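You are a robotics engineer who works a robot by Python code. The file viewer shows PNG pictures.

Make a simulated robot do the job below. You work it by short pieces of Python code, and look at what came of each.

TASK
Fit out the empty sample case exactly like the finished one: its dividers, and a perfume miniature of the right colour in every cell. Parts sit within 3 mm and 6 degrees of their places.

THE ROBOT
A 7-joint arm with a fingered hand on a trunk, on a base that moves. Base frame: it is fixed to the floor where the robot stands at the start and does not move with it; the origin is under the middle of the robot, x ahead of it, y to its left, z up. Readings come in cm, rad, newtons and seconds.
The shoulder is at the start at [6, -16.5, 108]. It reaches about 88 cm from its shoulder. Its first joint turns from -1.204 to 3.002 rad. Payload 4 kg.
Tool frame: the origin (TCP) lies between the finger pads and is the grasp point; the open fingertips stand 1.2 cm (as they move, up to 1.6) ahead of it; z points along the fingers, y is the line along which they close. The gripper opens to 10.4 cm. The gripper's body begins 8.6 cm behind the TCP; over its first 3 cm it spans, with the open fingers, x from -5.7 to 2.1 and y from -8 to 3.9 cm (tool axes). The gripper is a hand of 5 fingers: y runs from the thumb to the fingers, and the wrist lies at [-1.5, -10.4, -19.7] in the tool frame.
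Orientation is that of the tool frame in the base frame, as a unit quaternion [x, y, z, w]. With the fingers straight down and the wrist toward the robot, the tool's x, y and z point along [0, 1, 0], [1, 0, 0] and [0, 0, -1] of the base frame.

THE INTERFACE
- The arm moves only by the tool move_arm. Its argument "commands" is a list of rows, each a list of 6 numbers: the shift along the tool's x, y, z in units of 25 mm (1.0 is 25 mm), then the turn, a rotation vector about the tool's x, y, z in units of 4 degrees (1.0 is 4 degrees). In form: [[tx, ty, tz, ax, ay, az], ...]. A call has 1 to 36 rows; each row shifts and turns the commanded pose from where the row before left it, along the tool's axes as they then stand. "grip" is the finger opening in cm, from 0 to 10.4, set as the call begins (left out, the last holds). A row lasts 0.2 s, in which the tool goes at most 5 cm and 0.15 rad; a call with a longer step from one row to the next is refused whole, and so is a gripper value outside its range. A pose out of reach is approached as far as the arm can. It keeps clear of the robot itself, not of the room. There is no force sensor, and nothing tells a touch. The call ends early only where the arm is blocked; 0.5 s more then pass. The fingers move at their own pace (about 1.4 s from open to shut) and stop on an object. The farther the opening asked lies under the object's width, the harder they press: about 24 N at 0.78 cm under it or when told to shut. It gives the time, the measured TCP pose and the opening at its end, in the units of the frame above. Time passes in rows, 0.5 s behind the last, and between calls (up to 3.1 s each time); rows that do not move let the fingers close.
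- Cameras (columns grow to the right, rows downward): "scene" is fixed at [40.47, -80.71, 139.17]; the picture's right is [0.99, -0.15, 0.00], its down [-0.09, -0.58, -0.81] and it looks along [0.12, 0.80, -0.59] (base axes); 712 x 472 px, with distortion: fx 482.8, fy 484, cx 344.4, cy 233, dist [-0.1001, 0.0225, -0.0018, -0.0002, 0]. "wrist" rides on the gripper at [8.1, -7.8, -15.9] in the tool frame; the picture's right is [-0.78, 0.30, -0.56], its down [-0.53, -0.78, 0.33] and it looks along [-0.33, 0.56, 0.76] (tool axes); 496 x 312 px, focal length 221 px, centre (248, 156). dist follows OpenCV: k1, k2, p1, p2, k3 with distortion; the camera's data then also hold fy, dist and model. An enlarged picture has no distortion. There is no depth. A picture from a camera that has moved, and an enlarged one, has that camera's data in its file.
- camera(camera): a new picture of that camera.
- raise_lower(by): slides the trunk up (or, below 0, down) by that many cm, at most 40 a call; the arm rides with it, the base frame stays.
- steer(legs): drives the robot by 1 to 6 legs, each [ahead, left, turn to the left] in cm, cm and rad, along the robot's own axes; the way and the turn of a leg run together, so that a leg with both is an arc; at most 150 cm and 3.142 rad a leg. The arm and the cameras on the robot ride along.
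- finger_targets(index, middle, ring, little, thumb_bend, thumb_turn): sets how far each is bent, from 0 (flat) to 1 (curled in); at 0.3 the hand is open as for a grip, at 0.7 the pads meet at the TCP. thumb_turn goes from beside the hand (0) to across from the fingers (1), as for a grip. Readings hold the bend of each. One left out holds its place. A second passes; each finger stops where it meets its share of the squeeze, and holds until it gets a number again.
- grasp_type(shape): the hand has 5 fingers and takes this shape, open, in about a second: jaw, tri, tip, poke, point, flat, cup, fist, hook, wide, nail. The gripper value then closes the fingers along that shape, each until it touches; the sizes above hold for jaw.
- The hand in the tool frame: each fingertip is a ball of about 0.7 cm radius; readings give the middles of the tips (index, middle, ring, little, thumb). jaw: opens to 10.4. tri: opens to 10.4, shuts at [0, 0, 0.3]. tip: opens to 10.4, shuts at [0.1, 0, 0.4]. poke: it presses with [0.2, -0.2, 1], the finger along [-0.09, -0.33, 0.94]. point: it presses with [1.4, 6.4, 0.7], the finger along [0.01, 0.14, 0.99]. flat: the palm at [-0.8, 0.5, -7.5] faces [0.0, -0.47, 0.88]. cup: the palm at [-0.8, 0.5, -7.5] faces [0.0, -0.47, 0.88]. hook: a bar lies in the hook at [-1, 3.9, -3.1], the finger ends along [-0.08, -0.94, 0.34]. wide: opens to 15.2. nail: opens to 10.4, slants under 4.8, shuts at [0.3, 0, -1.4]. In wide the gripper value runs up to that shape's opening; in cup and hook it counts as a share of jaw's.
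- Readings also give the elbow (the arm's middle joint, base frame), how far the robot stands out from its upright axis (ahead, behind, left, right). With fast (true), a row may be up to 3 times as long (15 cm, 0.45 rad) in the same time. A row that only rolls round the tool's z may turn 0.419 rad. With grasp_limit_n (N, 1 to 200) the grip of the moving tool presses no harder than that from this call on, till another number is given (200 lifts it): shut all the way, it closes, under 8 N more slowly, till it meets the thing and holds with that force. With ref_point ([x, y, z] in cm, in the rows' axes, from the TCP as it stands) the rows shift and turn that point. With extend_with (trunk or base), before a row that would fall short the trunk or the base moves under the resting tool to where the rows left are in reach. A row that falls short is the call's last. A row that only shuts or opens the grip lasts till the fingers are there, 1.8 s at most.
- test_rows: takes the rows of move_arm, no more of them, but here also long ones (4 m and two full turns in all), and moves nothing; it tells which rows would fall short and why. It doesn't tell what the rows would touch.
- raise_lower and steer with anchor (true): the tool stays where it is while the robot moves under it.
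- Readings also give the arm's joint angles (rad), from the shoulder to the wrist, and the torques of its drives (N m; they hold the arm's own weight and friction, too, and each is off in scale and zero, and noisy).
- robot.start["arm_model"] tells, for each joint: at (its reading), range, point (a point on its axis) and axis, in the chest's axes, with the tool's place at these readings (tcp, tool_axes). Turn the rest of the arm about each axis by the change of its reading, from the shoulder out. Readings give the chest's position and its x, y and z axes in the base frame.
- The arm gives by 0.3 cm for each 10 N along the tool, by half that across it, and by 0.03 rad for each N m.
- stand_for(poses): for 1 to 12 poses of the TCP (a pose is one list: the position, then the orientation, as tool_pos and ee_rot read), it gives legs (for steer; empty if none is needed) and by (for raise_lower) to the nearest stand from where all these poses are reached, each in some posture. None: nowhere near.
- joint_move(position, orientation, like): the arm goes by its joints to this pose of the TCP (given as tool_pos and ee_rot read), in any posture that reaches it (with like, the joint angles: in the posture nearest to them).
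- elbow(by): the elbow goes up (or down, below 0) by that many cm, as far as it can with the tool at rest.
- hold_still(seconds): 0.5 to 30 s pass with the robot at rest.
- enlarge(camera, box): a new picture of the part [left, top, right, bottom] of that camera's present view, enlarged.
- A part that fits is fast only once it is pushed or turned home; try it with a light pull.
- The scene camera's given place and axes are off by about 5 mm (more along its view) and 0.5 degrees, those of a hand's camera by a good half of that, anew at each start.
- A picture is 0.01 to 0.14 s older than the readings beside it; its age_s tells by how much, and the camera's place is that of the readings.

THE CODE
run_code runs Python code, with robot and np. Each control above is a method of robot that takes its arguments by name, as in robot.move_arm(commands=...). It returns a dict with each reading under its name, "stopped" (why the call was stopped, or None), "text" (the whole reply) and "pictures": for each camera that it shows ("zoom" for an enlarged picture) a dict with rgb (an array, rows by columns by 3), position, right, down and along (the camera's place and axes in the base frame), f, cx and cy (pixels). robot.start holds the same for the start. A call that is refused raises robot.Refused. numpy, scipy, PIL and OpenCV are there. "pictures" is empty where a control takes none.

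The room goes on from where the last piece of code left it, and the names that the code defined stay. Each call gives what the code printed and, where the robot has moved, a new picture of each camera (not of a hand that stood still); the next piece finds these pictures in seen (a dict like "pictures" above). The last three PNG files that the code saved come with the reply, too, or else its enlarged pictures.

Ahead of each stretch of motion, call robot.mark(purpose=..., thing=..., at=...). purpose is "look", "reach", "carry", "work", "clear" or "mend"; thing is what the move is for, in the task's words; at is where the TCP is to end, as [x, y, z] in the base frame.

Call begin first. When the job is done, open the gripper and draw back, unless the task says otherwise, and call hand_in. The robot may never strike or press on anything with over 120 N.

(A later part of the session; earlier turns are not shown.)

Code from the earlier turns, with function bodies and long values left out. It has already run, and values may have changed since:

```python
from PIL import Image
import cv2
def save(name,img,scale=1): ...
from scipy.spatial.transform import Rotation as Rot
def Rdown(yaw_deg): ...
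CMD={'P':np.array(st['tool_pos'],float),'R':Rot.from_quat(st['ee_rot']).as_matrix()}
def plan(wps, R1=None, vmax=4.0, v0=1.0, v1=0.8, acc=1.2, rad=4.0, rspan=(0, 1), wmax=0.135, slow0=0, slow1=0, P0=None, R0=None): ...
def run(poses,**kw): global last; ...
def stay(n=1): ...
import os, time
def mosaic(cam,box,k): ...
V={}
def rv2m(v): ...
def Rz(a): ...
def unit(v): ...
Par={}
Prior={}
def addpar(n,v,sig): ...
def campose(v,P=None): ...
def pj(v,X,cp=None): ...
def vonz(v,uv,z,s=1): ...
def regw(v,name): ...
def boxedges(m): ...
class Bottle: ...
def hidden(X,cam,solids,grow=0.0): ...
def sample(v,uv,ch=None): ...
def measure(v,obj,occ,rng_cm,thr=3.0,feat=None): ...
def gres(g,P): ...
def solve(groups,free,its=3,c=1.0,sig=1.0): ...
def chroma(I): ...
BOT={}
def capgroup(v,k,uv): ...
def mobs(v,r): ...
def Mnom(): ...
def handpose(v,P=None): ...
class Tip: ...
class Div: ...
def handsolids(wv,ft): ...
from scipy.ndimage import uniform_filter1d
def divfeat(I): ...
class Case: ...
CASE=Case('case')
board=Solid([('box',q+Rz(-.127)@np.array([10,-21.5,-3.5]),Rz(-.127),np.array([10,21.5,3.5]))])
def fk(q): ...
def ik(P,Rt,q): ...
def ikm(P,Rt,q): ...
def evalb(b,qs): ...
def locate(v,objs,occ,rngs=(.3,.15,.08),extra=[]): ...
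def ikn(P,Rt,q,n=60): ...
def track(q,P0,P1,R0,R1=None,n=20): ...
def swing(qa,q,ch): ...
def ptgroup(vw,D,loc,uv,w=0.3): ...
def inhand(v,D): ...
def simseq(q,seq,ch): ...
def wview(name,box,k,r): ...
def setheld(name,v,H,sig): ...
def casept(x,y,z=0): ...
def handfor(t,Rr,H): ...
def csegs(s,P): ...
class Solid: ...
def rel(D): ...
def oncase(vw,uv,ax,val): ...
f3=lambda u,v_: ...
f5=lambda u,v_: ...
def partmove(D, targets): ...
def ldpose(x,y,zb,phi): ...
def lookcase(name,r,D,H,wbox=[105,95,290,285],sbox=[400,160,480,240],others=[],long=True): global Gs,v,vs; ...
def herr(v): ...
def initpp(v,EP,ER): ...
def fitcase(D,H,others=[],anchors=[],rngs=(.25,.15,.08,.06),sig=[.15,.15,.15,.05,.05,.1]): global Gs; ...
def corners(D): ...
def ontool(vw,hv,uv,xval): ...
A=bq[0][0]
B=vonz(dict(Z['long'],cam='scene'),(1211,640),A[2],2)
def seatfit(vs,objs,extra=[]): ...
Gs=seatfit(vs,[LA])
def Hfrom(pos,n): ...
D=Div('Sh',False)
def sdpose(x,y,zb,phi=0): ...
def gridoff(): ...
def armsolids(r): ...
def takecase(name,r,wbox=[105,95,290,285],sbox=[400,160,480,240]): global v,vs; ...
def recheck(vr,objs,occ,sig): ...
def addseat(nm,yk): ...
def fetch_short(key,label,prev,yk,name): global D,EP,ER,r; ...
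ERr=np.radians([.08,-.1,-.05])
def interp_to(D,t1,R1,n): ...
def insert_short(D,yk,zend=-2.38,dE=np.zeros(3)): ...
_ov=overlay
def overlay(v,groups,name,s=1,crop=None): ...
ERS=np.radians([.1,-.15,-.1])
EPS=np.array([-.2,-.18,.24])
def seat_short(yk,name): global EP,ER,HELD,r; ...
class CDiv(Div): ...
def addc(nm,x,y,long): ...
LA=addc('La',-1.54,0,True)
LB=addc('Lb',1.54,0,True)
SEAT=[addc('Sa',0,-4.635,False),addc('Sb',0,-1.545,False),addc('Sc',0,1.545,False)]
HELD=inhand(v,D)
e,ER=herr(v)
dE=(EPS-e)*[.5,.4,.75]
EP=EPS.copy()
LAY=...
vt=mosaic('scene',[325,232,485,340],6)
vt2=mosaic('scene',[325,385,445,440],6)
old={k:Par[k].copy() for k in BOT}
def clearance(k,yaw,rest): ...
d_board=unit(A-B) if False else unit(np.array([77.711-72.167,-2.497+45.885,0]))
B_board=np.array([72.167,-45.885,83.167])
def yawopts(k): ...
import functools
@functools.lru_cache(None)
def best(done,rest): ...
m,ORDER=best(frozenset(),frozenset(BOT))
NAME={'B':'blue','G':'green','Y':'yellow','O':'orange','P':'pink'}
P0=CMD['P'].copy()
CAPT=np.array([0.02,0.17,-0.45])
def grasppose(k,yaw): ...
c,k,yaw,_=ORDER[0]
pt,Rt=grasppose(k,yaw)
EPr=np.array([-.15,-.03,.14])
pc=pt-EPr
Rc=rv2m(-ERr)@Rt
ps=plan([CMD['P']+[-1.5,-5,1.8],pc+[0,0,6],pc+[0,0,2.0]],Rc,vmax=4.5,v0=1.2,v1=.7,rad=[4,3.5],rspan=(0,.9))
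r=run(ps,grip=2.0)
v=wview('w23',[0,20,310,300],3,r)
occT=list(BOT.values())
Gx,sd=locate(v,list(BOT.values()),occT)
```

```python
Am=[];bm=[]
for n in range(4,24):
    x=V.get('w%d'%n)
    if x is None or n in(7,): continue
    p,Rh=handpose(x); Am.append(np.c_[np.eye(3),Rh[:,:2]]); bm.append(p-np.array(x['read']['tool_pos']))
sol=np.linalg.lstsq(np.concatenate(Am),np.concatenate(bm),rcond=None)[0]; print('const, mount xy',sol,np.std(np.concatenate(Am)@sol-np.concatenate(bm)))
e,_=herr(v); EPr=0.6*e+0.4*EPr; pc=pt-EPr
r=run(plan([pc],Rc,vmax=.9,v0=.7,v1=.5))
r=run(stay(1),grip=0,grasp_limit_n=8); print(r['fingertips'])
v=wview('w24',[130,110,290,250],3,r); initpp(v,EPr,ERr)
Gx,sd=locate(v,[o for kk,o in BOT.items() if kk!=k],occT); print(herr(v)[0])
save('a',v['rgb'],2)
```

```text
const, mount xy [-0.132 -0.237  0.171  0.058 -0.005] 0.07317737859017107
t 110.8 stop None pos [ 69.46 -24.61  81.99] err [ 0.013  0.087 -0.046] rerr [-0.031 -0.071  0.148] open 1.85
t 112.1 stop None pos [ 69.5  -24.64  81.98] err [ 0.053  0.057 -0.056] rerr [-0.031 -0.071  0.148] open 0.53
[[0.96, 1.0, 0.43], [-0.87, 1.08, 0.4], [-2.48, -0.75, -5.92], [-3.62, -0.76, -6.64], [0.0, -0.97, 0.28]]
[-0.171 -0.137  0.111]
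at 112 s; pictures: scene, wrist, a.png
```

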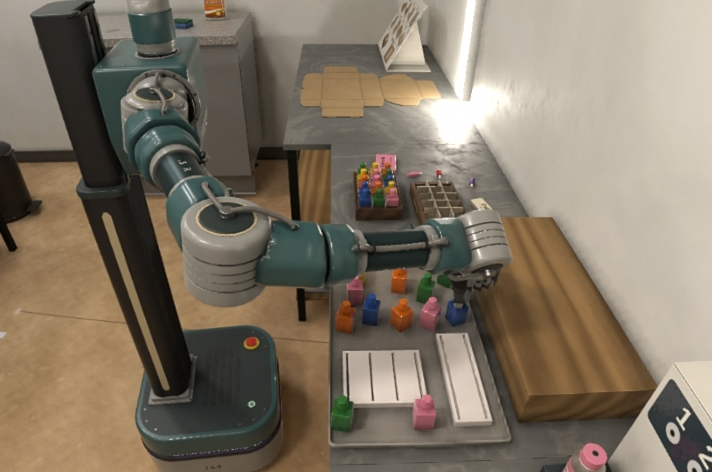

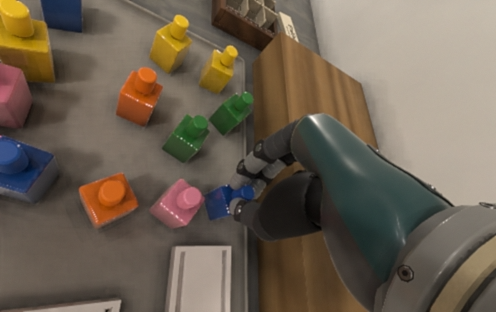

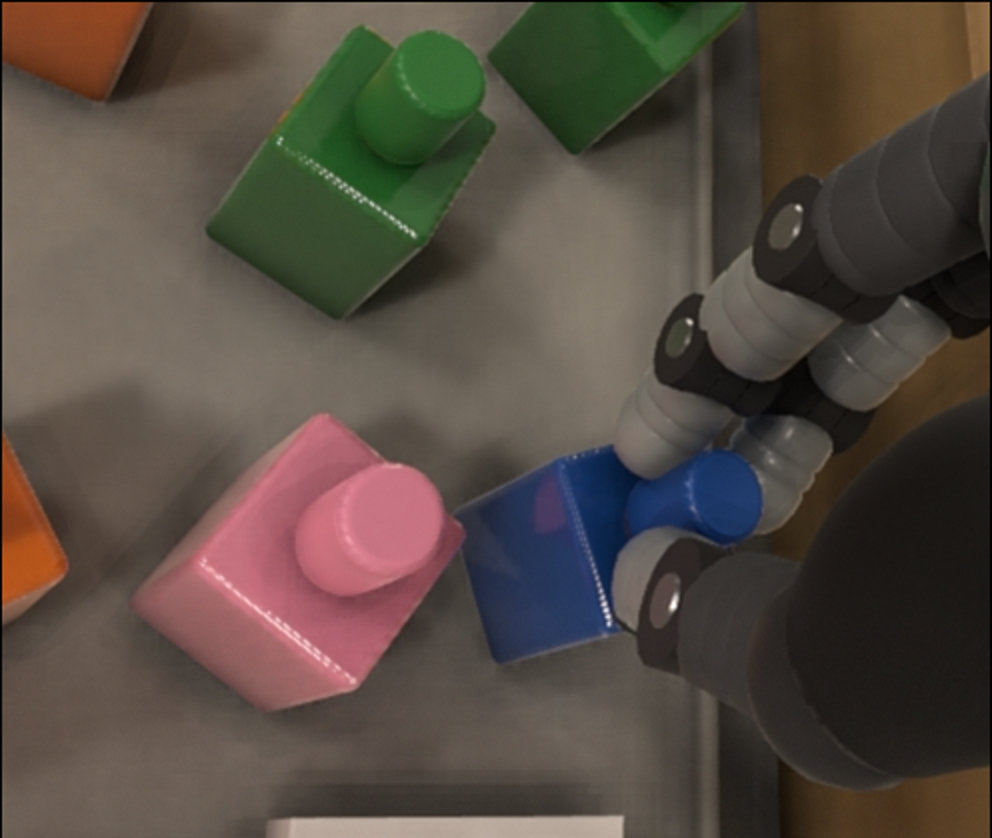

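```python
REFC={'B':(30,60,135),'G':(35,100,40),'Y':(190,150,25),'O':(195,80,20),'P':(200,100,125)}
def colfeat(col):
    c=np.array(REFC[col],float); u=unit(c/c.mean()-1); s0=np.linalg.norm(c/c.mean()-1)
    def f(I):
        G=chroma(I); C=I/(I.mean(2,keepdims=True)+6); C=C-C.mean(2,keepdims=True); a=C@u; b=np.linalg.norm(C-a[...,None]*u,axis=2)
        F=(a-1.5*b)/s0; Fp=np.pad(uniform_filter1d(F,3,axis=1,mode='nearest'),((0,0),(4,4)),mode='edge'); dF=(Fp[:,:-8]-Fp[:,8:])[:,1:-1]
        return G*np.clip(dF/0.2,0,1)
    return f
class HB(Bottle):
    grow=0.08
    def __init__(s,name,col): Bottle.__init__(s,name,True); s.feat=colfeat(col)
    def pose(s,P):
        q=P[s.name]; Rr=Rz(q[3])@rv2m([q[4],q[5],0]); return q[:3]-Rr[:,2]*5.1,Rr      # parameters at the grip point
def setheld(name,v,H,sig):
    p,Rh=handpose(v); t=p+Rh@H[0]; Rr=Rh@H[1]; yaw=np.arctan2(Rr[1,0],Rr[0,0]); rv=Rot.from_matrix(Rz(-yaw)@Rr).as_rotvec()
    if name.startswith('H'): t=t+Rr[:,2]*5.1
    addpar(name,[*t,yaw+rv[2],rv[0],rv[1]],sig)
def handsolids(wv,ft):
    p,Rh=handpose(wv); W=lambda q:p+Rh@np.array(q,float); ft=np.array(ft); out=[]
    for i,kx in [(0,1.0),(1,-1.0)]:
        a=ft[i]
        if a[2]<-2.5: continue
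        dp=np.array([a[0]*.7+kx*.3,a[1]+1.3,-0.7]); m=np.array([a[0]*.4+kx*.6,a[1]*0.7+3.0,-3.2]); out+=[('cap',W(a),W(dp),0.72),('cap',W(dp),W(m),0.85),('cap',W(m),W([kx,3.3,-8]),1.1)]
    a=ft[4]; m=np.array([0.1,a[1]*0.9-0.9,-1.8]); out+=[('cap',W(a),W(m),0.88),('cap',W(m),W([0.3,-3.2,-6]),1.05),('cap',W([0.3,-3.2,-6]),W([0.3,-3,-9]),1.8)]
    out+=[('cap',W([-1,2.5,-8]),W([-1.5,-7,-16]),3.0),('cap',W([-3.5,2,-7]),W([-3.5,-5,-14]),2.5),('cap',W([-3.2,0,-5]),W([-3.2,3.0,-3.8]),1.8)]
    return out
v['solids']=handsolids(v,r['fingertips'])
vs=mosaic('scene',[430,275,490,335],6); vs['solids']=v['solids']+armsolids(r)
addpar('H',[*Par[k][:2],Par['ztray'][0]+5.1,Par[k][2],0,0],[.3,.3,.1,.2,.2,.2]); D=HB('H',k[0])
oc=[o for kk,o in BOT.items() if kk!=k]
for rng in(.5,.3,.2,.1,.06):
    Gh=[measure(x,D,oc,rng,thr=2) for x in (v,vs)]; sd=solve(Gh,['H'],c=max(.7,rng*10))
print(Par['H'],np.degrees(Par['H'][3:]),sd,Par[k],D.pose(Par)[0]); print(inhand(v,D))
_ov(v,Gh,'a',3,[190,170,430,380]); _ov(vs,Gh,'b',2,[220,100,500,450])
```

```text
[ 69.409 -24.606  81.796   0.231  -0.005   0.014] [13.241 -0.286  0.813] {'H': array([0.018, 0.012, 0.022, 0.012, 0.004, 0.004])} [ 69.398 -24.673   0.271] [ 69.344 -24.647  76.697]
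(array([0.024, 0.209, 5.449]), array([[-0.735,  0.678, -0.006],
       [ 0.677,  0.735,  0.011],
       [ 0.012,  0.004, -1.   ]]))
at 112 s; pictures: a.png, b.png
```

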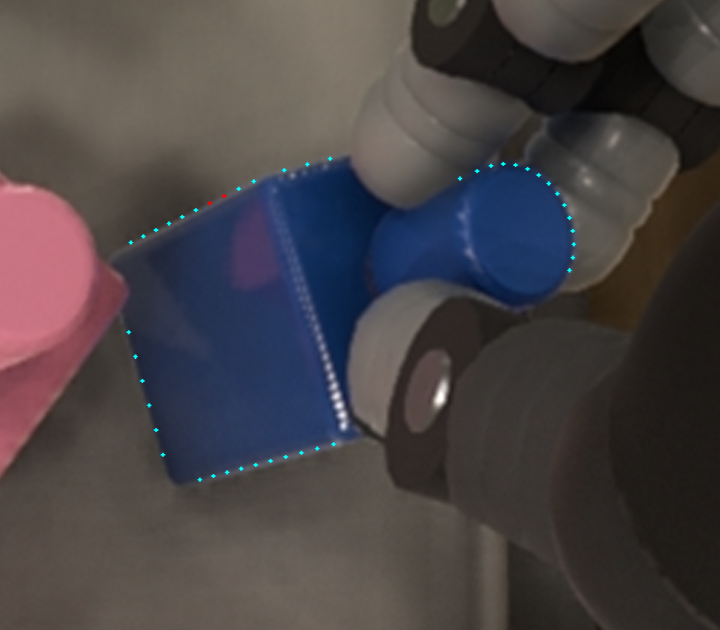

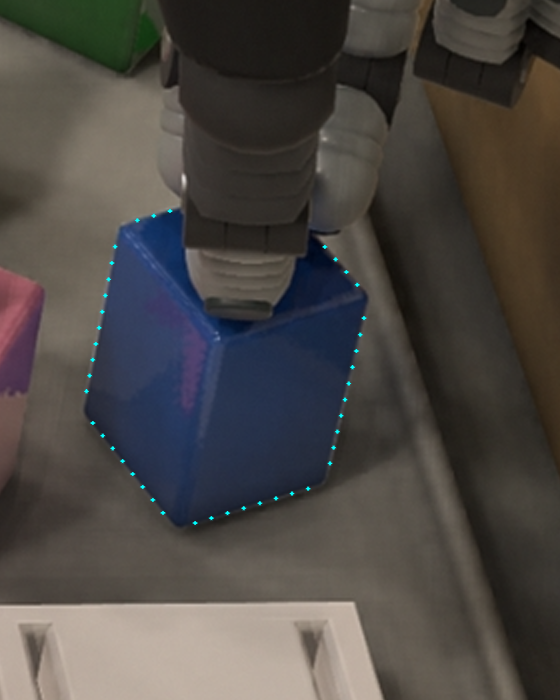

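```python
HELD=inhand(v,D); PLACED=[]
def cellpose(c,zb,dx=0,dy=0,dyaw=0): return casept((c[0]-1)*3.09+dx,(c[1]-2)*3.09+dy,zb),Rz(Par['case'][3]+dyaw)
def carry(c,k,H,name):
    global r,EP,ER
    EP,ER=EPS.copy(),ERS.copy()
    pt,Rt=handfor(*cellpose(c,2.05),H); pc=pt-EP; Rc=rv2m(-ER)@Rt
    robot.mark(purpose='carry',thing=NAME[k[0]]+' miniature',at=(pt-[0,0,4.35]).tolist())
    P0=CMD['P']; zc=91.0
    ps=plan([np.r_[P0[:2],zc],np.r_[pc[:2],zc],pc],Rc,vmax=4.2,v0=.9,v1=.6,slow1=.3,rad=[2.8,2.8],rspan=(.17,.9))
    r=run(ps); print(r['joint angles'],r['elbow'],r['fingertips'][:2],r['fingertips'][4])
    takecase(name,r,wbox=[120,100,285,300],sbox=[395,158,475,236])
    fitcase(D,H,anchors=[LA,LB]+SEAT,others=[LA,LB]+SEAT+PLACED,rngs=(.4,.25,.15,.08,.06),sig=[.15,.15,.15,.1,.1,.1])
SHOWB=True
carry(c,k,HELD,'w25')
```

```text
t 115.2 stop None pos [73.21  4.23 86.72] err [ 0.053  0.172 -0.057] rerr [ 0.192  0.033 -0.007] open 0.44
[1.642, 0.81, -1.714, 1.775, 1.403, -0.838, 0.312] [45.76, -28.72, 109.83] [[0.96, 1.0, 0.43], [-0.93, 0.94, 0.41]] [0.02, -0.99, 0.26]
case [76.836  9.895 79.52  -0.098] herr [-0.18  -0.116  0.171] [ 0.208 -0.081 -0.096]
rel (array([-3.164, -6.056,  2.012]), array([ 0.598,  0.543, -2.388])) sd [0.015 0.025 0.019 0.008 0.005 0.003] inhand [0.114 0.183 5.418] [ 0.5    0.461 -2.4  ]
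La (array([-1.532, -0.024,  1.253]), array([0.011, 0.924, 0.02 ]))
Lb (array([ 1.557, -0.012,  1.243]), array([ 0.049,  0.921, -0.032]))
Sa (array([ 0.012, -4.639,  1.239]), array([ 0.067, -0.057, 90.096]))
Sb (array([ 0.002, -1.535,  1.246]), array([-0.252,  0.282, 90.122]))
Sc (array([0.004, 1.538, 1.248]), array([-0.234,  0.146, 90.255]))
Sd (array([-0.024,  4.638,  1.245]), array([-0.328,  0.143, 90.018]))
at 115 s; pictures: scene, wrist, a.png, b.png
```

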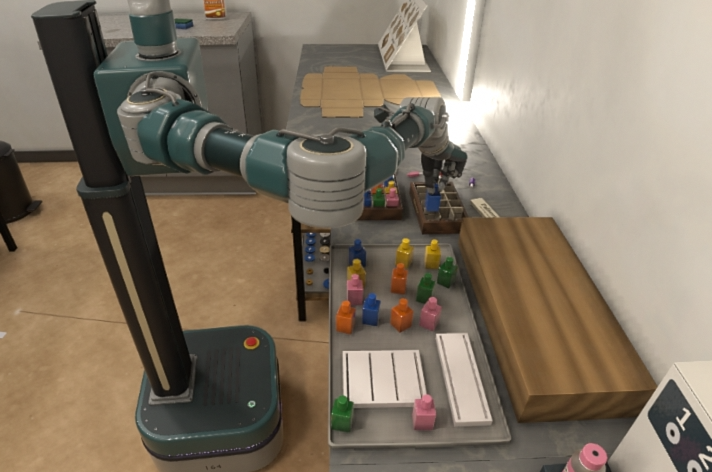

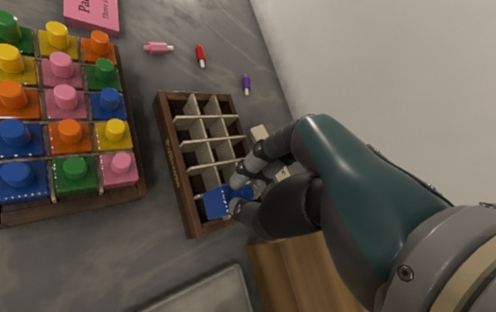

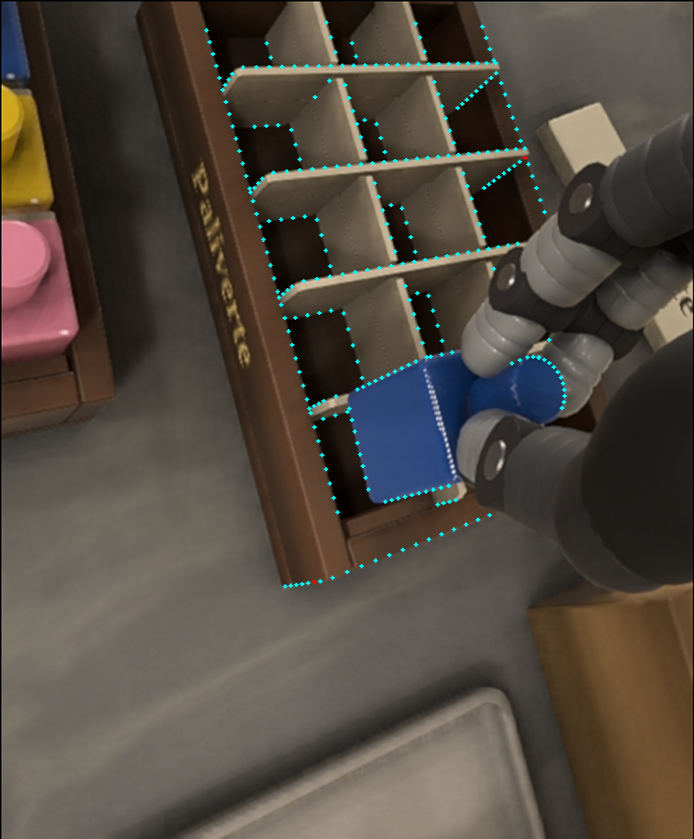

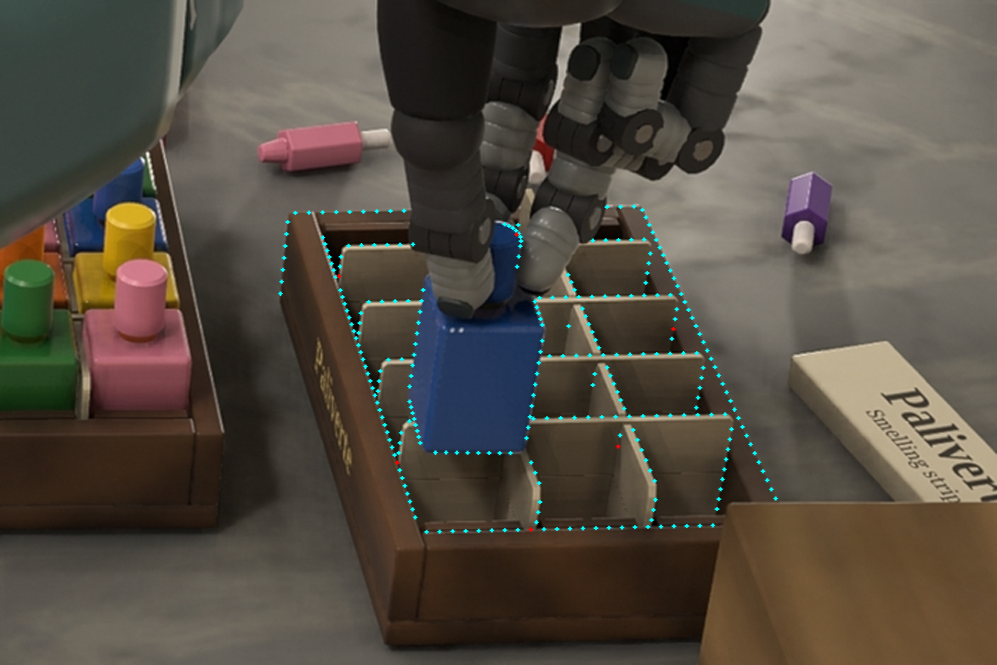

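```python
SHOWB=False
def cellcentre(c):
    i,j=c; x0=(i-1)*3.09;y0=(j-2)*3.09
    xs=[-4.635]+[Par[n][0]+0.5*(Par[n][5]*-1.0)*0-y0*Par[n][3] for n in('La','Lb')]+[4.635]
    ys=[-7.725]+[Par[o.name][1]+x0*(Par[o.name][3]-np.pi/2) for o in SEAT]+[7.725]
    dx=0.6*((xs[i]+xs[i+1])/2-x0)+[.015,0,-.015][i]; dy=0.6*((ys[j]+ys[j+1])/2-y0)+[.015,0,0,0,-.015][j]
    return dx,dy
def lower(c,zs,gain=.5):
    global r,HELD,EP,ER
    HELD=inhand(v,D); e,ER=herr(v); dE=(EPS-e)*[gain,gain,.7]; dx,dy=cellcentre(c)
    ps=[(p-dE,R_) for p,R_ in partmove(D,[cellpose(c,z,dx,dy) for z in zs])]
    r=run(ps); print(r['fingertips'][:2],r['fingertips'][4]); EP=e+dE
def checkb(name,c):
    takecase(name,r,wbox=[120,100,285,300] if c[1]>1 else [120,80,285,260],sbox=[395,158,475,236])
    fitcase(D,HELD,anchors=[LA,LB]+SEAT,others=[LA,LB]+SEAT+PLACED,rngs=(.3,.15,.08,.06),sig=[.15,.15,.15,.1,.1,.1])
_fit=fitcase
def fitcase(D,H,others=[],anchors=[],rngs=(.25,.15,.08,.06),sig=[.15,.15,.15,.05,.05,.1]):
    global Gs
    initpp(v,EP,ER); vs['solids']=list(v['solids'])+vs.get('extra',[])
    Prior['case']=(Par['case'].copy(),np.array([.1,.1,.003,.01]))
    setheld(D.name,v,H,sig)
    for rng in rngs:
        oc_=[CASE,board,D]+others
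        Gs=[g for x in (v,vs) for o in [CASE,D]+anchors for g in [measure(x,o,oc_,rng if o is D else min(rng,.2),thr=1.5 if o is CASE else 2)] if g]
        sd=solve(Gs,['case',v['pp'],D.name]+[d.name for d in anchors],c=max(.7,rng*10),its=2)
    print('case',Par['case'],'herr',herr(v)[0],np.degrees(herr(v)[1]))
    t,rv=rel(D); t=t-[(c[0]-1)*3.09,(c[1]-2)*3.09,0]
    print('bottle off cell',t,'rot',rv,'sd',sd[D.name],'inhand',inhand(v,D)[0],np.degrees(Rot.from_matrix(H[1].T@inhand(v,D)[1]).as_rotvec()))
    print('pts',[(len(g['idx']),round(float(np.median(np.abs(gres(g,Par)))),2)) for g in Gs if g['obj'] is D],'div',np.round([Par[n][0] for n in('La','Lb')],2),np.round([Par[o.name][1] for o in SEAT],2),np.round([np.degrees(Par[o.name][3])-90 for o in SEAT],1),'ztop',np.round([Par[o.name][2] for o in [LA,LB]+SEAT],2))
    # one small side-by-side picture round the bottle
    ims=[]
    for x in (v,vs):
        u=pj(x,D.pose(Par)[0]+[0,0,2.5])[0]; h=150 if x is v else 170; l,t_=int(max(0,min(u[0]-h,x['rgb'].shape[1]-2*h))),int(max(0,min(u[1]-h,x['rgb'].shape[0]-2*h)))
        _ov(x,[g for g in Gs if g['obj'] is D],'tmp',1.7,[l,t_,l+2*h,t_+2*h]); ims.append(np.array(Image.open('tmp.png').resize((510,510)))); os.remove('tmp.png')
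    save('a',np.concatenate(ims,1))
lower(c,[1.75,1.5,1.25,.95,.7]); checkb('w26',c)
```

```text
t 116.5 stop None pos [73.24  3.96 85.38] err [ 0.032 -0.07  -0.038] rerr [-0.022  0.015  0.113] open 0.47
[[0.96, 1.0, 0.43], [-0.93, 0.94, 0.41]] [0.02, -0.99, 0.26]
case [76.835  9.895 79.52  -0.098] herr [-0.168 -0.163  0.196] [0.107 0.008 0.181]
bottle off cell [0.057 0.028 0.664] rot [ 0.357 -0.033  0.727] sd [0.014 0.022 0.018 0.008 0.004 0.003] inhand [0.119 0.225 5.431] [ 0.469 -0.105  0.437]
pts [(47, 0.17), (52, 0.19)] div [-1.52  1.55] [-4.62 -1.53  1.55  4.65] [-0.2  0.   0.3  0. ] ztop [1.25 1.25 1.25 1.25 1.25 1.26]
at 117 s; pictures: scene, wrist, a.png
```

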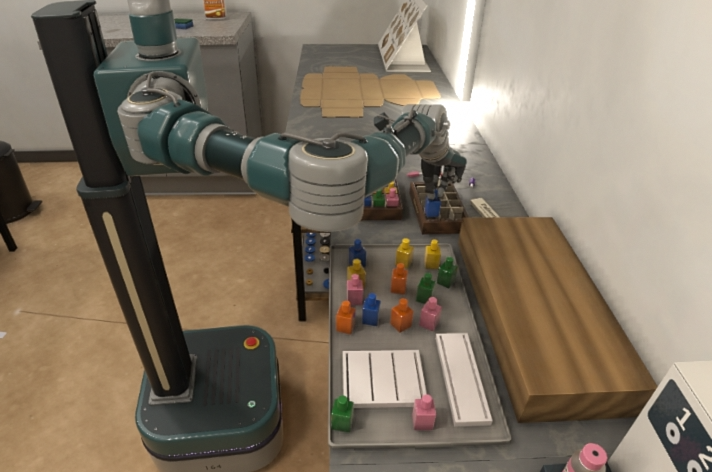

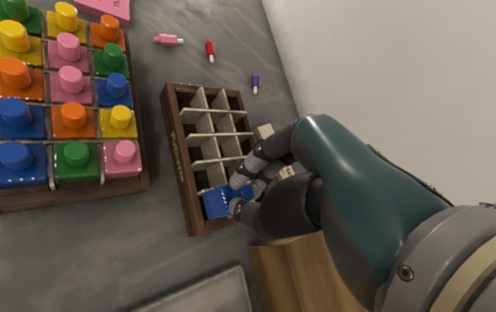

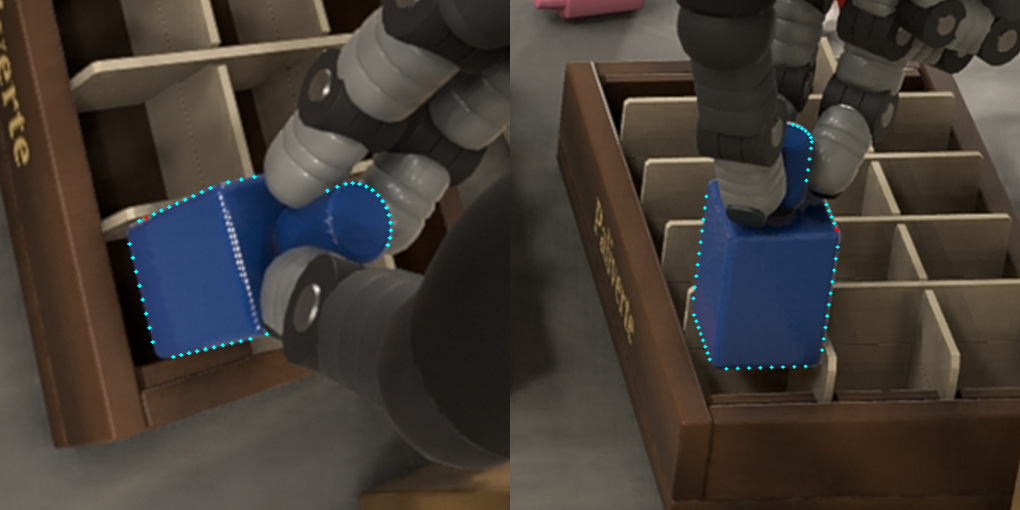

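```python
EPS=np.array([-.175,-.17,.22]); ERS=np.radians([.1,0,0.05])
lower(c,[.3,-.05,-.45,-1.0,-1.55,-2.0,-2.3]); checkb('w27',c)
```

```text
t 118.2 stop None pos [73.07  4.01 82.44] err [-0.115 -0.052  0.003] rerr [-0.083  0.121 -0.037] open 0.47
[[0.96, 1.0, 0.43], [-0.93, 0.94, 0.41]] [0.02, -0.99, 0.26]
case [76.834  9.898 79.52  -0.098] herr [-0.213 -0.236  0.203] [0.101 0.056 0.041]
bottle off cell [-0.111 -0.018 -2.266] rot [0.377 0.741 0.369] sd [0.017 0.021 0.025 0.021 0.01  0.009] inhand [0.219 0.19  5.383] [0.387 0.695 0.532]
pts [(29, 0.11), (26, 0.26)] div [-1.54  1.55] [-4.65 -1.54  1.54  4.64] [-0.2  0.2  0.5  0.2] ztop [1.23 1.25 1.26 1.25 1.24 1.25]
at 118 s; pictures: scene, wrist, a.png
```

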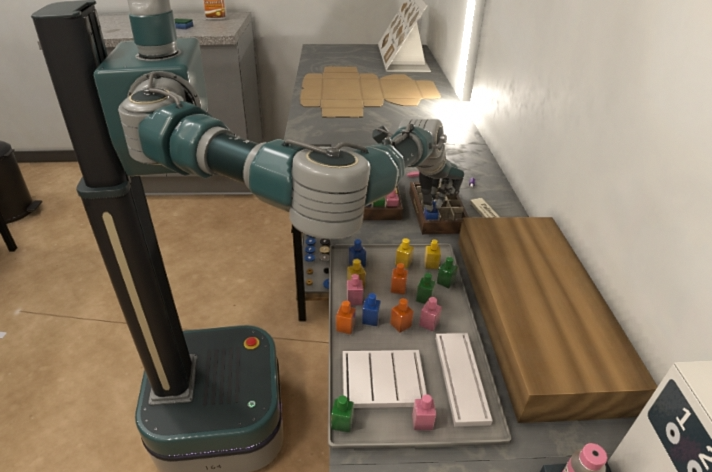

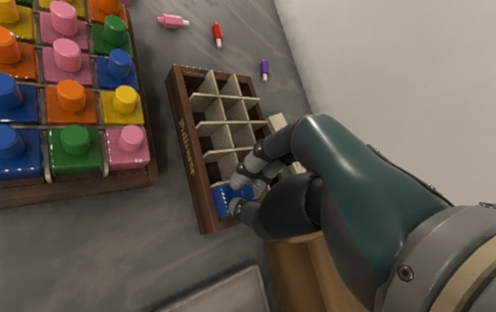

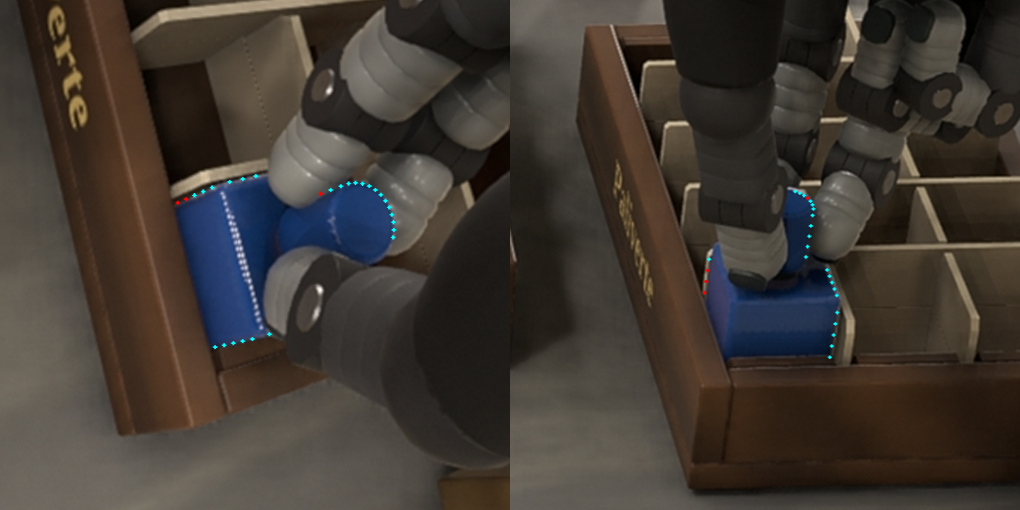

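```python
class CB(Bottle):
    grow=0.06
    def __init__(s,name,col): Bottle.__init__(s,name,True); s.feat=colfeat(col); s.deps=[name,'bdim','case']
    def pose(s,P):
        q=P[s.name];cq=P['case']; return cq[:3]+Rz(cq[3])@q[:3],Rz(cq[3]+q[3])@rv2m([q[4],q[5],0])
LEFT=set(BOT); STEP=0; NV=[28]
def vname(): NV[0]+=1; return 'w%d'%NV[0]
def release():
    global r
    nm='C%d%d'%c; addpar(nm,[(c[0]-1)*3.09,(c[1]-2)*3.09,-2.3,0,0,0],[.1,.1,.3,.05,.02,.02]); PLACED.append(CB(nm,k[0])); LEFT.discard(k)
    P0=CMD['P'].copy(); robot.mark(purpose='clear',thing=NAME[k[0]]+' miniature',at=(P0+[0,0,3]).tolist())
    r=run(stay(1)+plan([P0+[0,0,3.0]],vmax=1.8,v0=.5,v1=1.5),grip=2.0)
def fetch(step,dyaw=0):
    global r,c,k,D,HELD
    c,k,yaw,_=ORDER[step]; yaw=yaw+dyaw; pt,Rt=grasppose(k,yaw)
    E=np.array([-.14,-.13-.003*(pt[1]+25),.13]); pc=pt-E; Rc=rv2m(-ERr)@Rt
    robot.mark(purpose='reach',thing=NAME[k[0]]+' miniature',at=pt.tolist())
    P0=CMD['P']; dd=unit((pc-P0)*[1,1,0])
    ps=plan([P0+dd*2+[0,0,2.2],pc+[0,0,5.5],pc],Rc,vmax=4.5,v0=1.5,v1=.6,slow1=.7,rad=[3,3.2],rspan=(0.02,.88))
    r=run(ps)
    if r['stopped'] or np.abs(np.array(r['tool_pos'])-pc).max()>0.4: print('CHECK before closing'); return False
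    r=run(stay(1),grip=0); print(r['fingertips'][:2],r['fingertips'][4])
    if not 0.2<r['opening']<1.1: print('CHECK grip'); return False
    by=Par[k][2]+np.round((np.radians(yaw-45)-Par[k][2])/(np.pi/2))*np.pi/2
    HELD=(np.array([.07,.2,5.44]),Rt.T@Rz(by)); D=HB('H',k[0])
    carry(c,k,HELD,vname()); return True
def carry(c,k,H,name):
    global r,EP,ER
    EP,ER=EPS.copy(),ERS.copy()
    pt,Rt=handfor(*cellpose(c,2.15),H); pc=pt-EP; Rc=rv2m(-ER)@Rt
    robot.mark(purpose='carry',thing=NAME[k[0]]+' miniature',at=(pt-[0,0,4.45]).tolist())
    P0=CMD['P']; zc=91.2
    ps=plan([np.r_[P0[:2],zc],np.r_[pc[:2],zc],pc],Rc,vmax=4.2,v0=.9,v1=.6,slow1=.3,rad=[2.8,2.8],rspan=(.17,.9))
    r=run(ps); print(r['joint angles'],r['elbow'],r['fingertips'][:2],r['fingertips'][4])
    takecase(name,r,wbox=[120,100,285,300] if c[1]>1 else [120,80,285,260],sbox=[395,158,475,236])
    fitcase(D,H,anchors=[LA,LB]+SEAT,others=[LA,LB]+SEAT+PLACED,rngs=(.4,.25,.15,.08,.06),sig=[.15,.15,.15,.1,.1,.1])
release(); fetch(1)
```

```text
t 120.4 stop None pos [73.16  3.95 85.41] err [-0.025 -0.112 -0.027] rerr [-0.128  0.014 -0.187] open 1.99
t 122.6 stop None pos [54.77 -6.72 82.02] err [ 0.045  0.099 -0.021] rerr [ 0.17   0.231 -0.306] open 1.99
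t 123.7 stop None pos [54.77 -6.75 82.05] err [0.045 0.069 0.009] rerr [ 0.03   0.151 -0.306] open 0.64
[[0.87, 0.96, 0.35], [-0.8, 1.01, 0.36]] [-0.01, -1.17, 0.27]
t 126.6 stop None pos [73.63  7.07 86.82] err [ 0.108 -0.043 -0.07 ] rerr [0.1   0.    0.235] open 0.45
[1.635, 0.73, -1.71, 1.752, 1.339, -0.864, 0.436] [47.67, -26.71, 110.03] [[0.87, 0.96, 0.35], [-0.84, 0.9, 0.42]] [-0.03, -1.09, 0.33]
case [76.833  9.896 79.52  -0.098] herr [-0.196 -0.289  0.248] [ 0.182 -0.094  0.108]
bottle off cell [-0.093 -0.313  2.07 ] rot [-1.768  1.084  2.472] sd [0.016 0.027 0.021 0.009 0.005 0.003] inhand [-0.006 -0.009  5.549] [-1.856  1.173  2.372]
pts [(42, 0.33), (50, 0.24)] div [-1.54  1.56] [-4.65 -1.54  1.56  4.66] [-0.2 -0.2  0.3 -0. ] ztop [1.25 1.25 1.27 1.26 1.24 1.25]
at 127 s; pictures: scene, wrist, a.png
```

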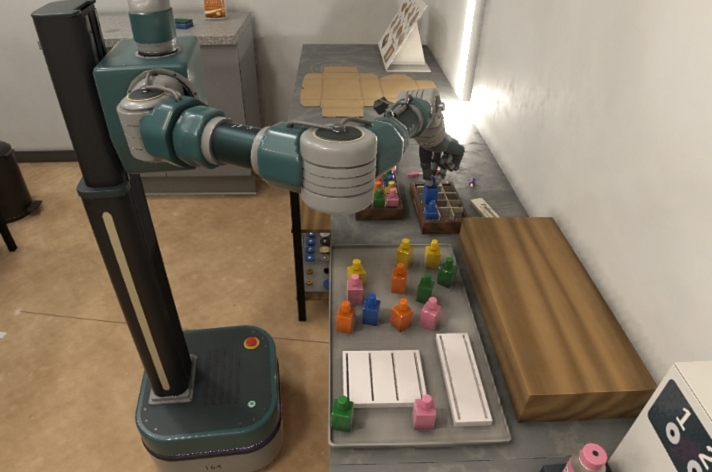

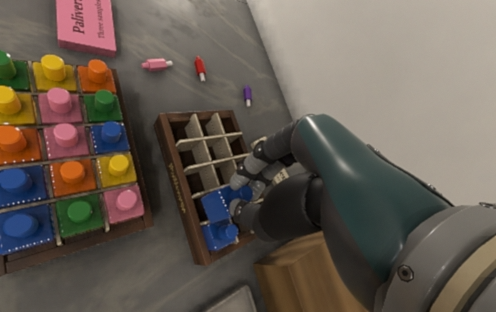

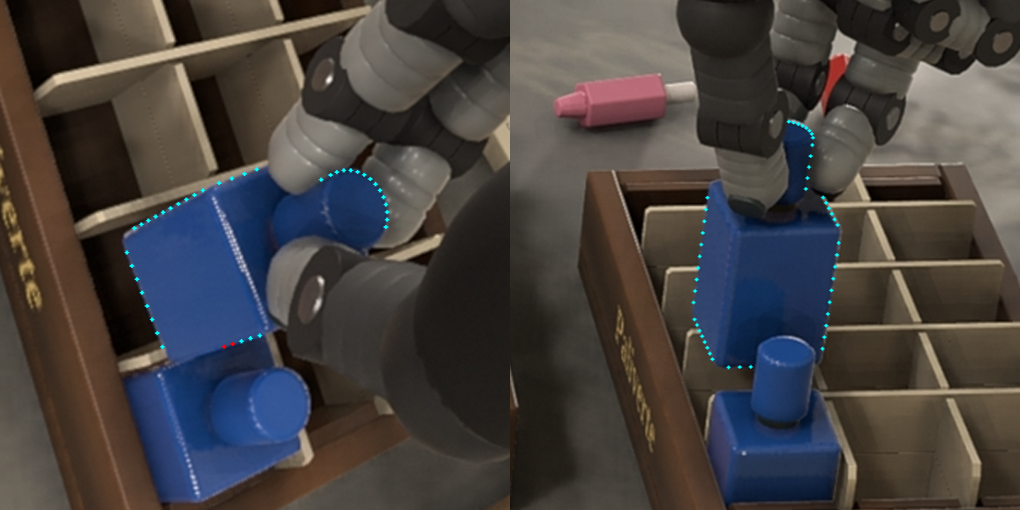

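```python
def state():
    t,rv=rel(D); return t-[(c[0]-1)*3.09,(c[1]-2)*3.09,0],rv
def slip(): 
    H=inhand(v,D); return np.linalg.norm(H[0]-HELD[0]),np.linalg.norm(np.degrees(Rot.from_matrix(HELD[1].T@H[1]).as_rotvec()))
def seat():
    t,rv=state()
    lower(c,([t[2]-.1] if np.hypot(t[0],t[1])>.25 or abs(rv[2])>4 else [])+[1.85,1.55,1.25,.95,.65]); checkb(vname(),c)
    t,rv=state(); s=slip()
    if r['stopped'] or abs(t[2]-.65)>.22 or np.abs(t[:2]).max()>.16 or np.abs(rv).max()>3.2 or s[0]>.25: print('CHECK entry',s); return False
    lower(c,[.25,-.1,-.5,-1.05,-1.6,-2.05,-2.32]); checkb(vname(),c)
    t,rv=state()
    if r['stopped'] or t[2]>-2.12 or np.abs(rv).max()>3.5: print('CHECK seat'); return False
    return True
if seat(): release(); fetch(2)
```

```text
t 128.0 stop None pos [73.45  7.25 85.43] err [-0.096  0.053 -0.069] rerr [-0.041  0.152  0.25 ] open 0.37
[[0.95, 0.9, 0.37], [-0.84, 0.9, 0.42]] [-0.03, -1.09, 0.33]
case [76.835  9.897 79.52  -0.099] herr [-0.185 -0.283  0.272] [0.168 0.019 0.197]
bottle off cell [0.038 0.003 0.753] rot [ 1.101 -0.615  0.576] sd [0.015 0.025 0.022 0.009 0.005 0.003] inhand [0.031 0.039 5.504] [ 1.12  -0.739  0.484]
pts [(47, 0.32), (43, 0.21)] div [-1.53  1.54] [-4.65 -1.54  1.57  4.66] [-0.1 -0.2  0.4  0.1] ztop [1.26 1.27 1.28 1.27 1.25 1.26]
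t 129.7 stop None pos [73.66  7.26 82.51] err [0.07  0.026 0.051] rerr [0.131 0.005 0.208] open 0.37
[[0.95, 0.9, 0.37], [-0.94, 0.89, 0.6]] [-0.09, -1.14, 0.28]
case [76.834  9.896 79.52  -0.098] herr [-0.104 -0.241  0.34 ] [0.249 0.086 0.317]
bottle off cell [ 0.006  0.088 -2.212] rot [0.901 1.118 1.665] sd [0.018 0.023 0.024 0.018 0.008 0.009] inhand [0.155 0.038 5.494] [0.828 1.046 1.568]
pts [(26, 0.24), (20, 0.14)] div [-1.51  1.54] [-4.64 -1.52  1.57  4.65] [ 0.  -1.   0.3  0.2] ztop [1.31 1.27 1.27 1.28 1.26 1.28]
t 131.7 stop None pos [73.54  7.2  85.29] err [-0.05  -0.034 -0.169] rerr [-0.023 -0.045  0.207] open 1.91
t 134.3 stop None pos [ 61.22 -15.12  82.02] err [ 0.011  0.018 -0.021] rerr [-0.115  0.021  0.147] open 1.91
t 135.6 stop None pos [ 61.19 -15.12  82.01] err [-0.019  0.018 -0.031] rerr [-0.175 -0.076  0.147] open 0.62
[[0.93, 0.94, 0.42], [-0.74, 0.95, 0.35]] [-0.02, -1.1, 0.33]
t 138.8 stop None pos [73.85 10.25 86.9 ] err [0.027 0.062 0.01 ] rerr [0.198 0.207 0.   ] open 0.61
[1.66, 0.642, -1.728, 1.719, 1.33, -0.871, 0.503] [49.47, -24.41, 110.02] [[0.72, 0.85, 0.42], [-0.91, 1.01, 0.39]] [-0.07, -1.08, 0.24]
case [76.835  9.898 79.52  -0.098] herr [-0.159 -0.228  0.197] [ 0.178  0.028 -0.276]
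bottle off cell [ 0.087 -0.296  2.143] rot [-1.319  0.209 -5.939] sd [0.016 0.029 0.023 0.008 0.005 0.003] inhand [-0.151  0.078  5.424] [-1.392  0.166 -5.623]
pts [(35, 0.22), (52, 0.32)] div [-1.51  1.56] [-4.64 -1.54  1.55  4.66] [ 0.4 -0.7  0.1  0.2] ztop [1.29 1.24 1.27 1.27 1.26 1.25]
at 139 s; pictures: scene, wrist, a.png
```

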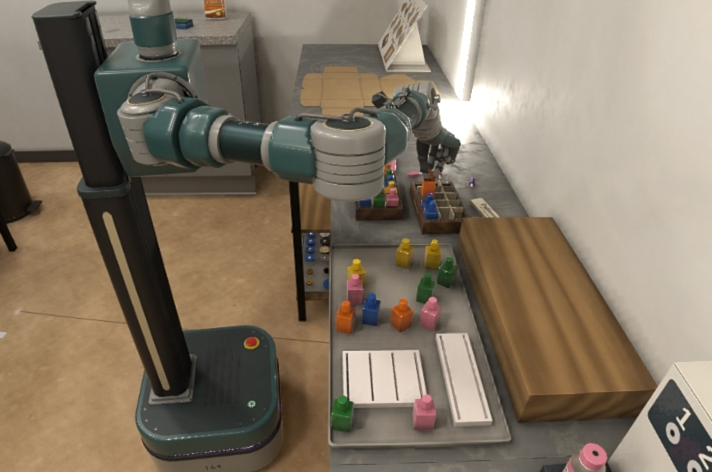

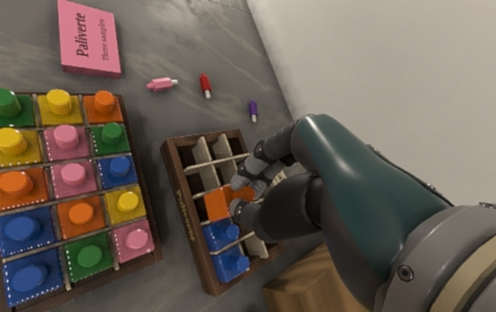

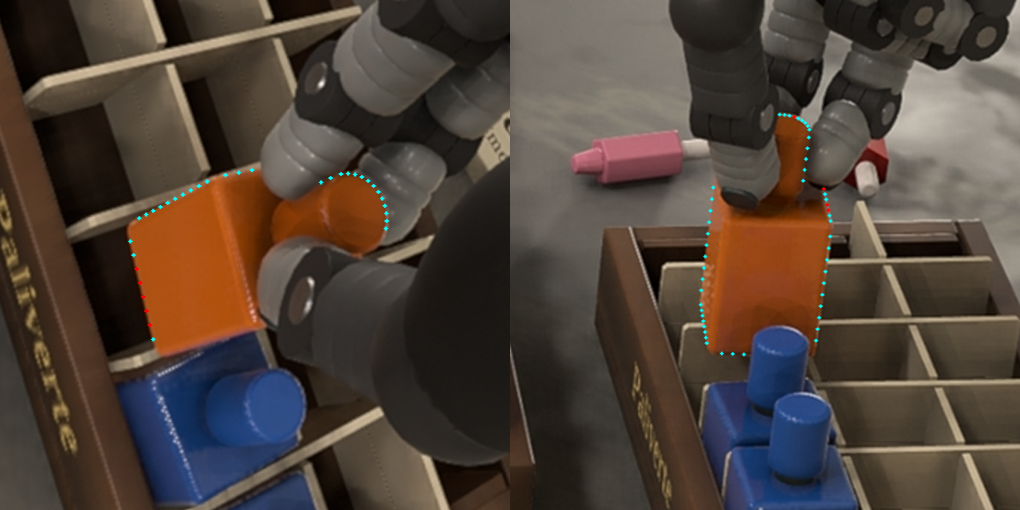

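```python
def closeup():
    ims=[]
    for x in (v,vs):
        cp=campose(x); X,T,N,ok=D.contour(Par,cp[0]); uv=pj(x,X[ok],cp); u=pj(x,D.pose(Par)[0]+[0,0,2.8])[0]; h=100; l,t_=int(u[0]-h),int(u[1]-h); s=3.5
        im=cv2.resize(x['rgb'][t_:t_+2*h,l:l+2*h],None,fx=s,fy=s,interpolation=cv2.INTER_CUBIC)
        for q in uv: cv2.circle(im,(int(((q[0]-l)*s-.5)*8),int(((q[1]-t_)*s-.5)*8)),10,(0,255,255),-1,cv2.LINE_AA,3)
        ims.append(im)
    save('a',np.concatenate(ims,1))
closeup()
for g in Gs:
    if g['obj'] is D: print(np.round(gres(g,Par),1))
```

```text
[-0.6  0.2  0.1 -0.3 -1.3 -1.4 -1.5 -1.5 -1.4 -1.1 -1.1 -0.2 -0.2 -0.2 -0.1 -0.   0.1  0.2  0.3  0.2  0.4 -0.2 -0.2 -0.3 -0.   0.   0.1  0.2 -0.8 -0.   0.4
  0.  -0.1  0.9  0.1]
[ 0.5  0.2  0.6  0.2  0.1  0.1  0.2  0.1  0.1  0.   0.   0.2  0.3  1.4  1.9  1.1  1.2  1.4  0.1  0.1  0.3 -1.   0.3  0.3  0.4  0.5  0.6  0.5 -0.6 -0.9 -0.3
 -0.4 -0.2 -0.3 -0.1  0.1  0.4 -0.1 -0.1 -0.   0.5  0.7  0.7 -1.3 -1.  -0.8 -0.5 -0.   0.2  0.4 -0.1 -0.3]
at 139 s; pictures: a.png
```

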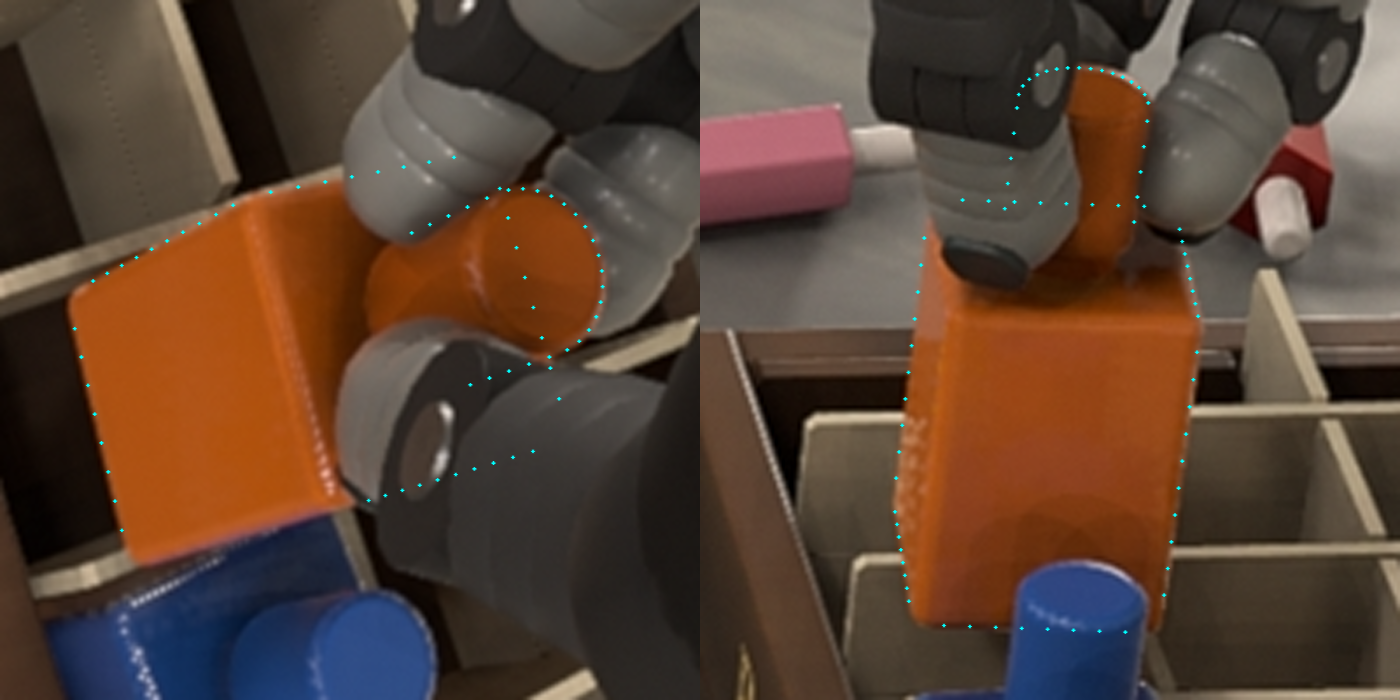

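```python
EPS=np.array([-.165,-.23,.24]); print(clearance('Y1',ORDER[3][2]-10,LEFT))
if seat(): release(); fetch(3,dyaw=-10)
```

```text
0.8480851625823236
t 140.6 stop None pos [73.63 10.49 85.56] err [-0.111  0.109  0.188] rerr [-0.062  0.057 -0.04 ] open 0.56
[[0.72, 0.85, 0.42], [-0.91, 1.01, 0.39]] [-0.05, -1.13, 0.25]
case [76.834  9.897 79.52  -0.099] herr [-0.159 -0.216  0.264] [ 0.061 -0.018  0.006]
bottle off cell [0.056 0.06  0.631] rot [0.438 0.049 2.575] sd [0.016 0.027 0.023 0.01  0.005 0.004] inhand [-0.171  0.126  5.487] [0.547 0.126 2.275]
pts [(45, 0.27), (44, 0.27)] div [-1.5   1.55] [-4.64 -1.53  1.57  4.66] [ 0.4 -0.5 -0.4  0.1] ztop [1.3  1.25 1.27 1.26 1.29 1.25]
t 142.5 stop None pos [73.71 10.48 82.44] err [-0.009  0.081  0.004] rerr [0.027 0.112 0.127] open 0.58
[[0.72, 0.85, 0.42], [-0.87, 1.02, 0.38]] [0.01, -1.18, 0.35]
case [76.836  9.896 79.52  -0.098] herr [-0.228 -0.221  0.252] [0.044 0.157 0.091]
bottle off cell [-0.172  0.023 -2.286] rot [ 0.019  1.116 -0.903] sd [0.019 0.025 0.028 0.046 0.02  0.021] inhand [-0.067  0.052  5.455] [ 0.055  0.941 -0.978]
pts [(23, 0.29), (17, 0.35)] div [-1.51  1.54] [-4.64 -1.55  1.55  4.65] [ 0.3  0.4 -0.1  0. ] ztop [1.28 1.27 1.27 1.28 1.26 1.26]
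t 145.0 stop None pos [73.59 10.49 85.48] err [-0.129  0.091  0.044] rerr [0.027 0.112 0.127] open 1.98
t 147.9 stop None pos [ 53.5  -12.81  81.97] err [ 0.042  0.08  -0.071] rerr [0.166 0.113 0.02 ] open 1.98
t 149.0 stop None pos [ 53.47 -12.8   81.92] err [ 0.012  0.09  -0.121] rerr [0.166 0.113 0.02 ] open 0.75
[[0.85, 1.01, 0.35], [-0.93, 0.82, 0.43]] [0.04, -1.08, 0.3]
t 152.1 stop None pos [73.92 13.47 86.85] err [-0.169  0.124 -0.02 ] rerr [-0.04   0.215  0.021] open 0.57
[1.644, 0.541, -1.709, 1.719, 1.157, -0.983, 0.822] [51.35, -21.12, 110.04] [[0.85, 1.01, 0.35], [-0.93, 0.82, 0.43]] [0.04, -1.08, 0.3]
case [76.836  9.898 79.52  -0.099] herr [-0.231 -0.157  0.414] [-0.098  0.085  0.073]
bottle off cell [-0.219  0.034  2.237] rot [ 0.171  1.175 -0.617] sd [0.015 0.027 0.02  0.006 0.004 0.004] inhand [0.142 0.08  5.526] [ 0.377  1.111 -0.653]
pts [(48, 0.19), (48, 0.4)] div [-1.52  1.55] [-4.65 -1.55  1.55  4.61] [ 0.3  0.5 -0.1  0.3] ztop [1.3  1.24 1.28 1.28 1.28 1.27]
at 152 s; pictures: scene, wrist, a.png
```

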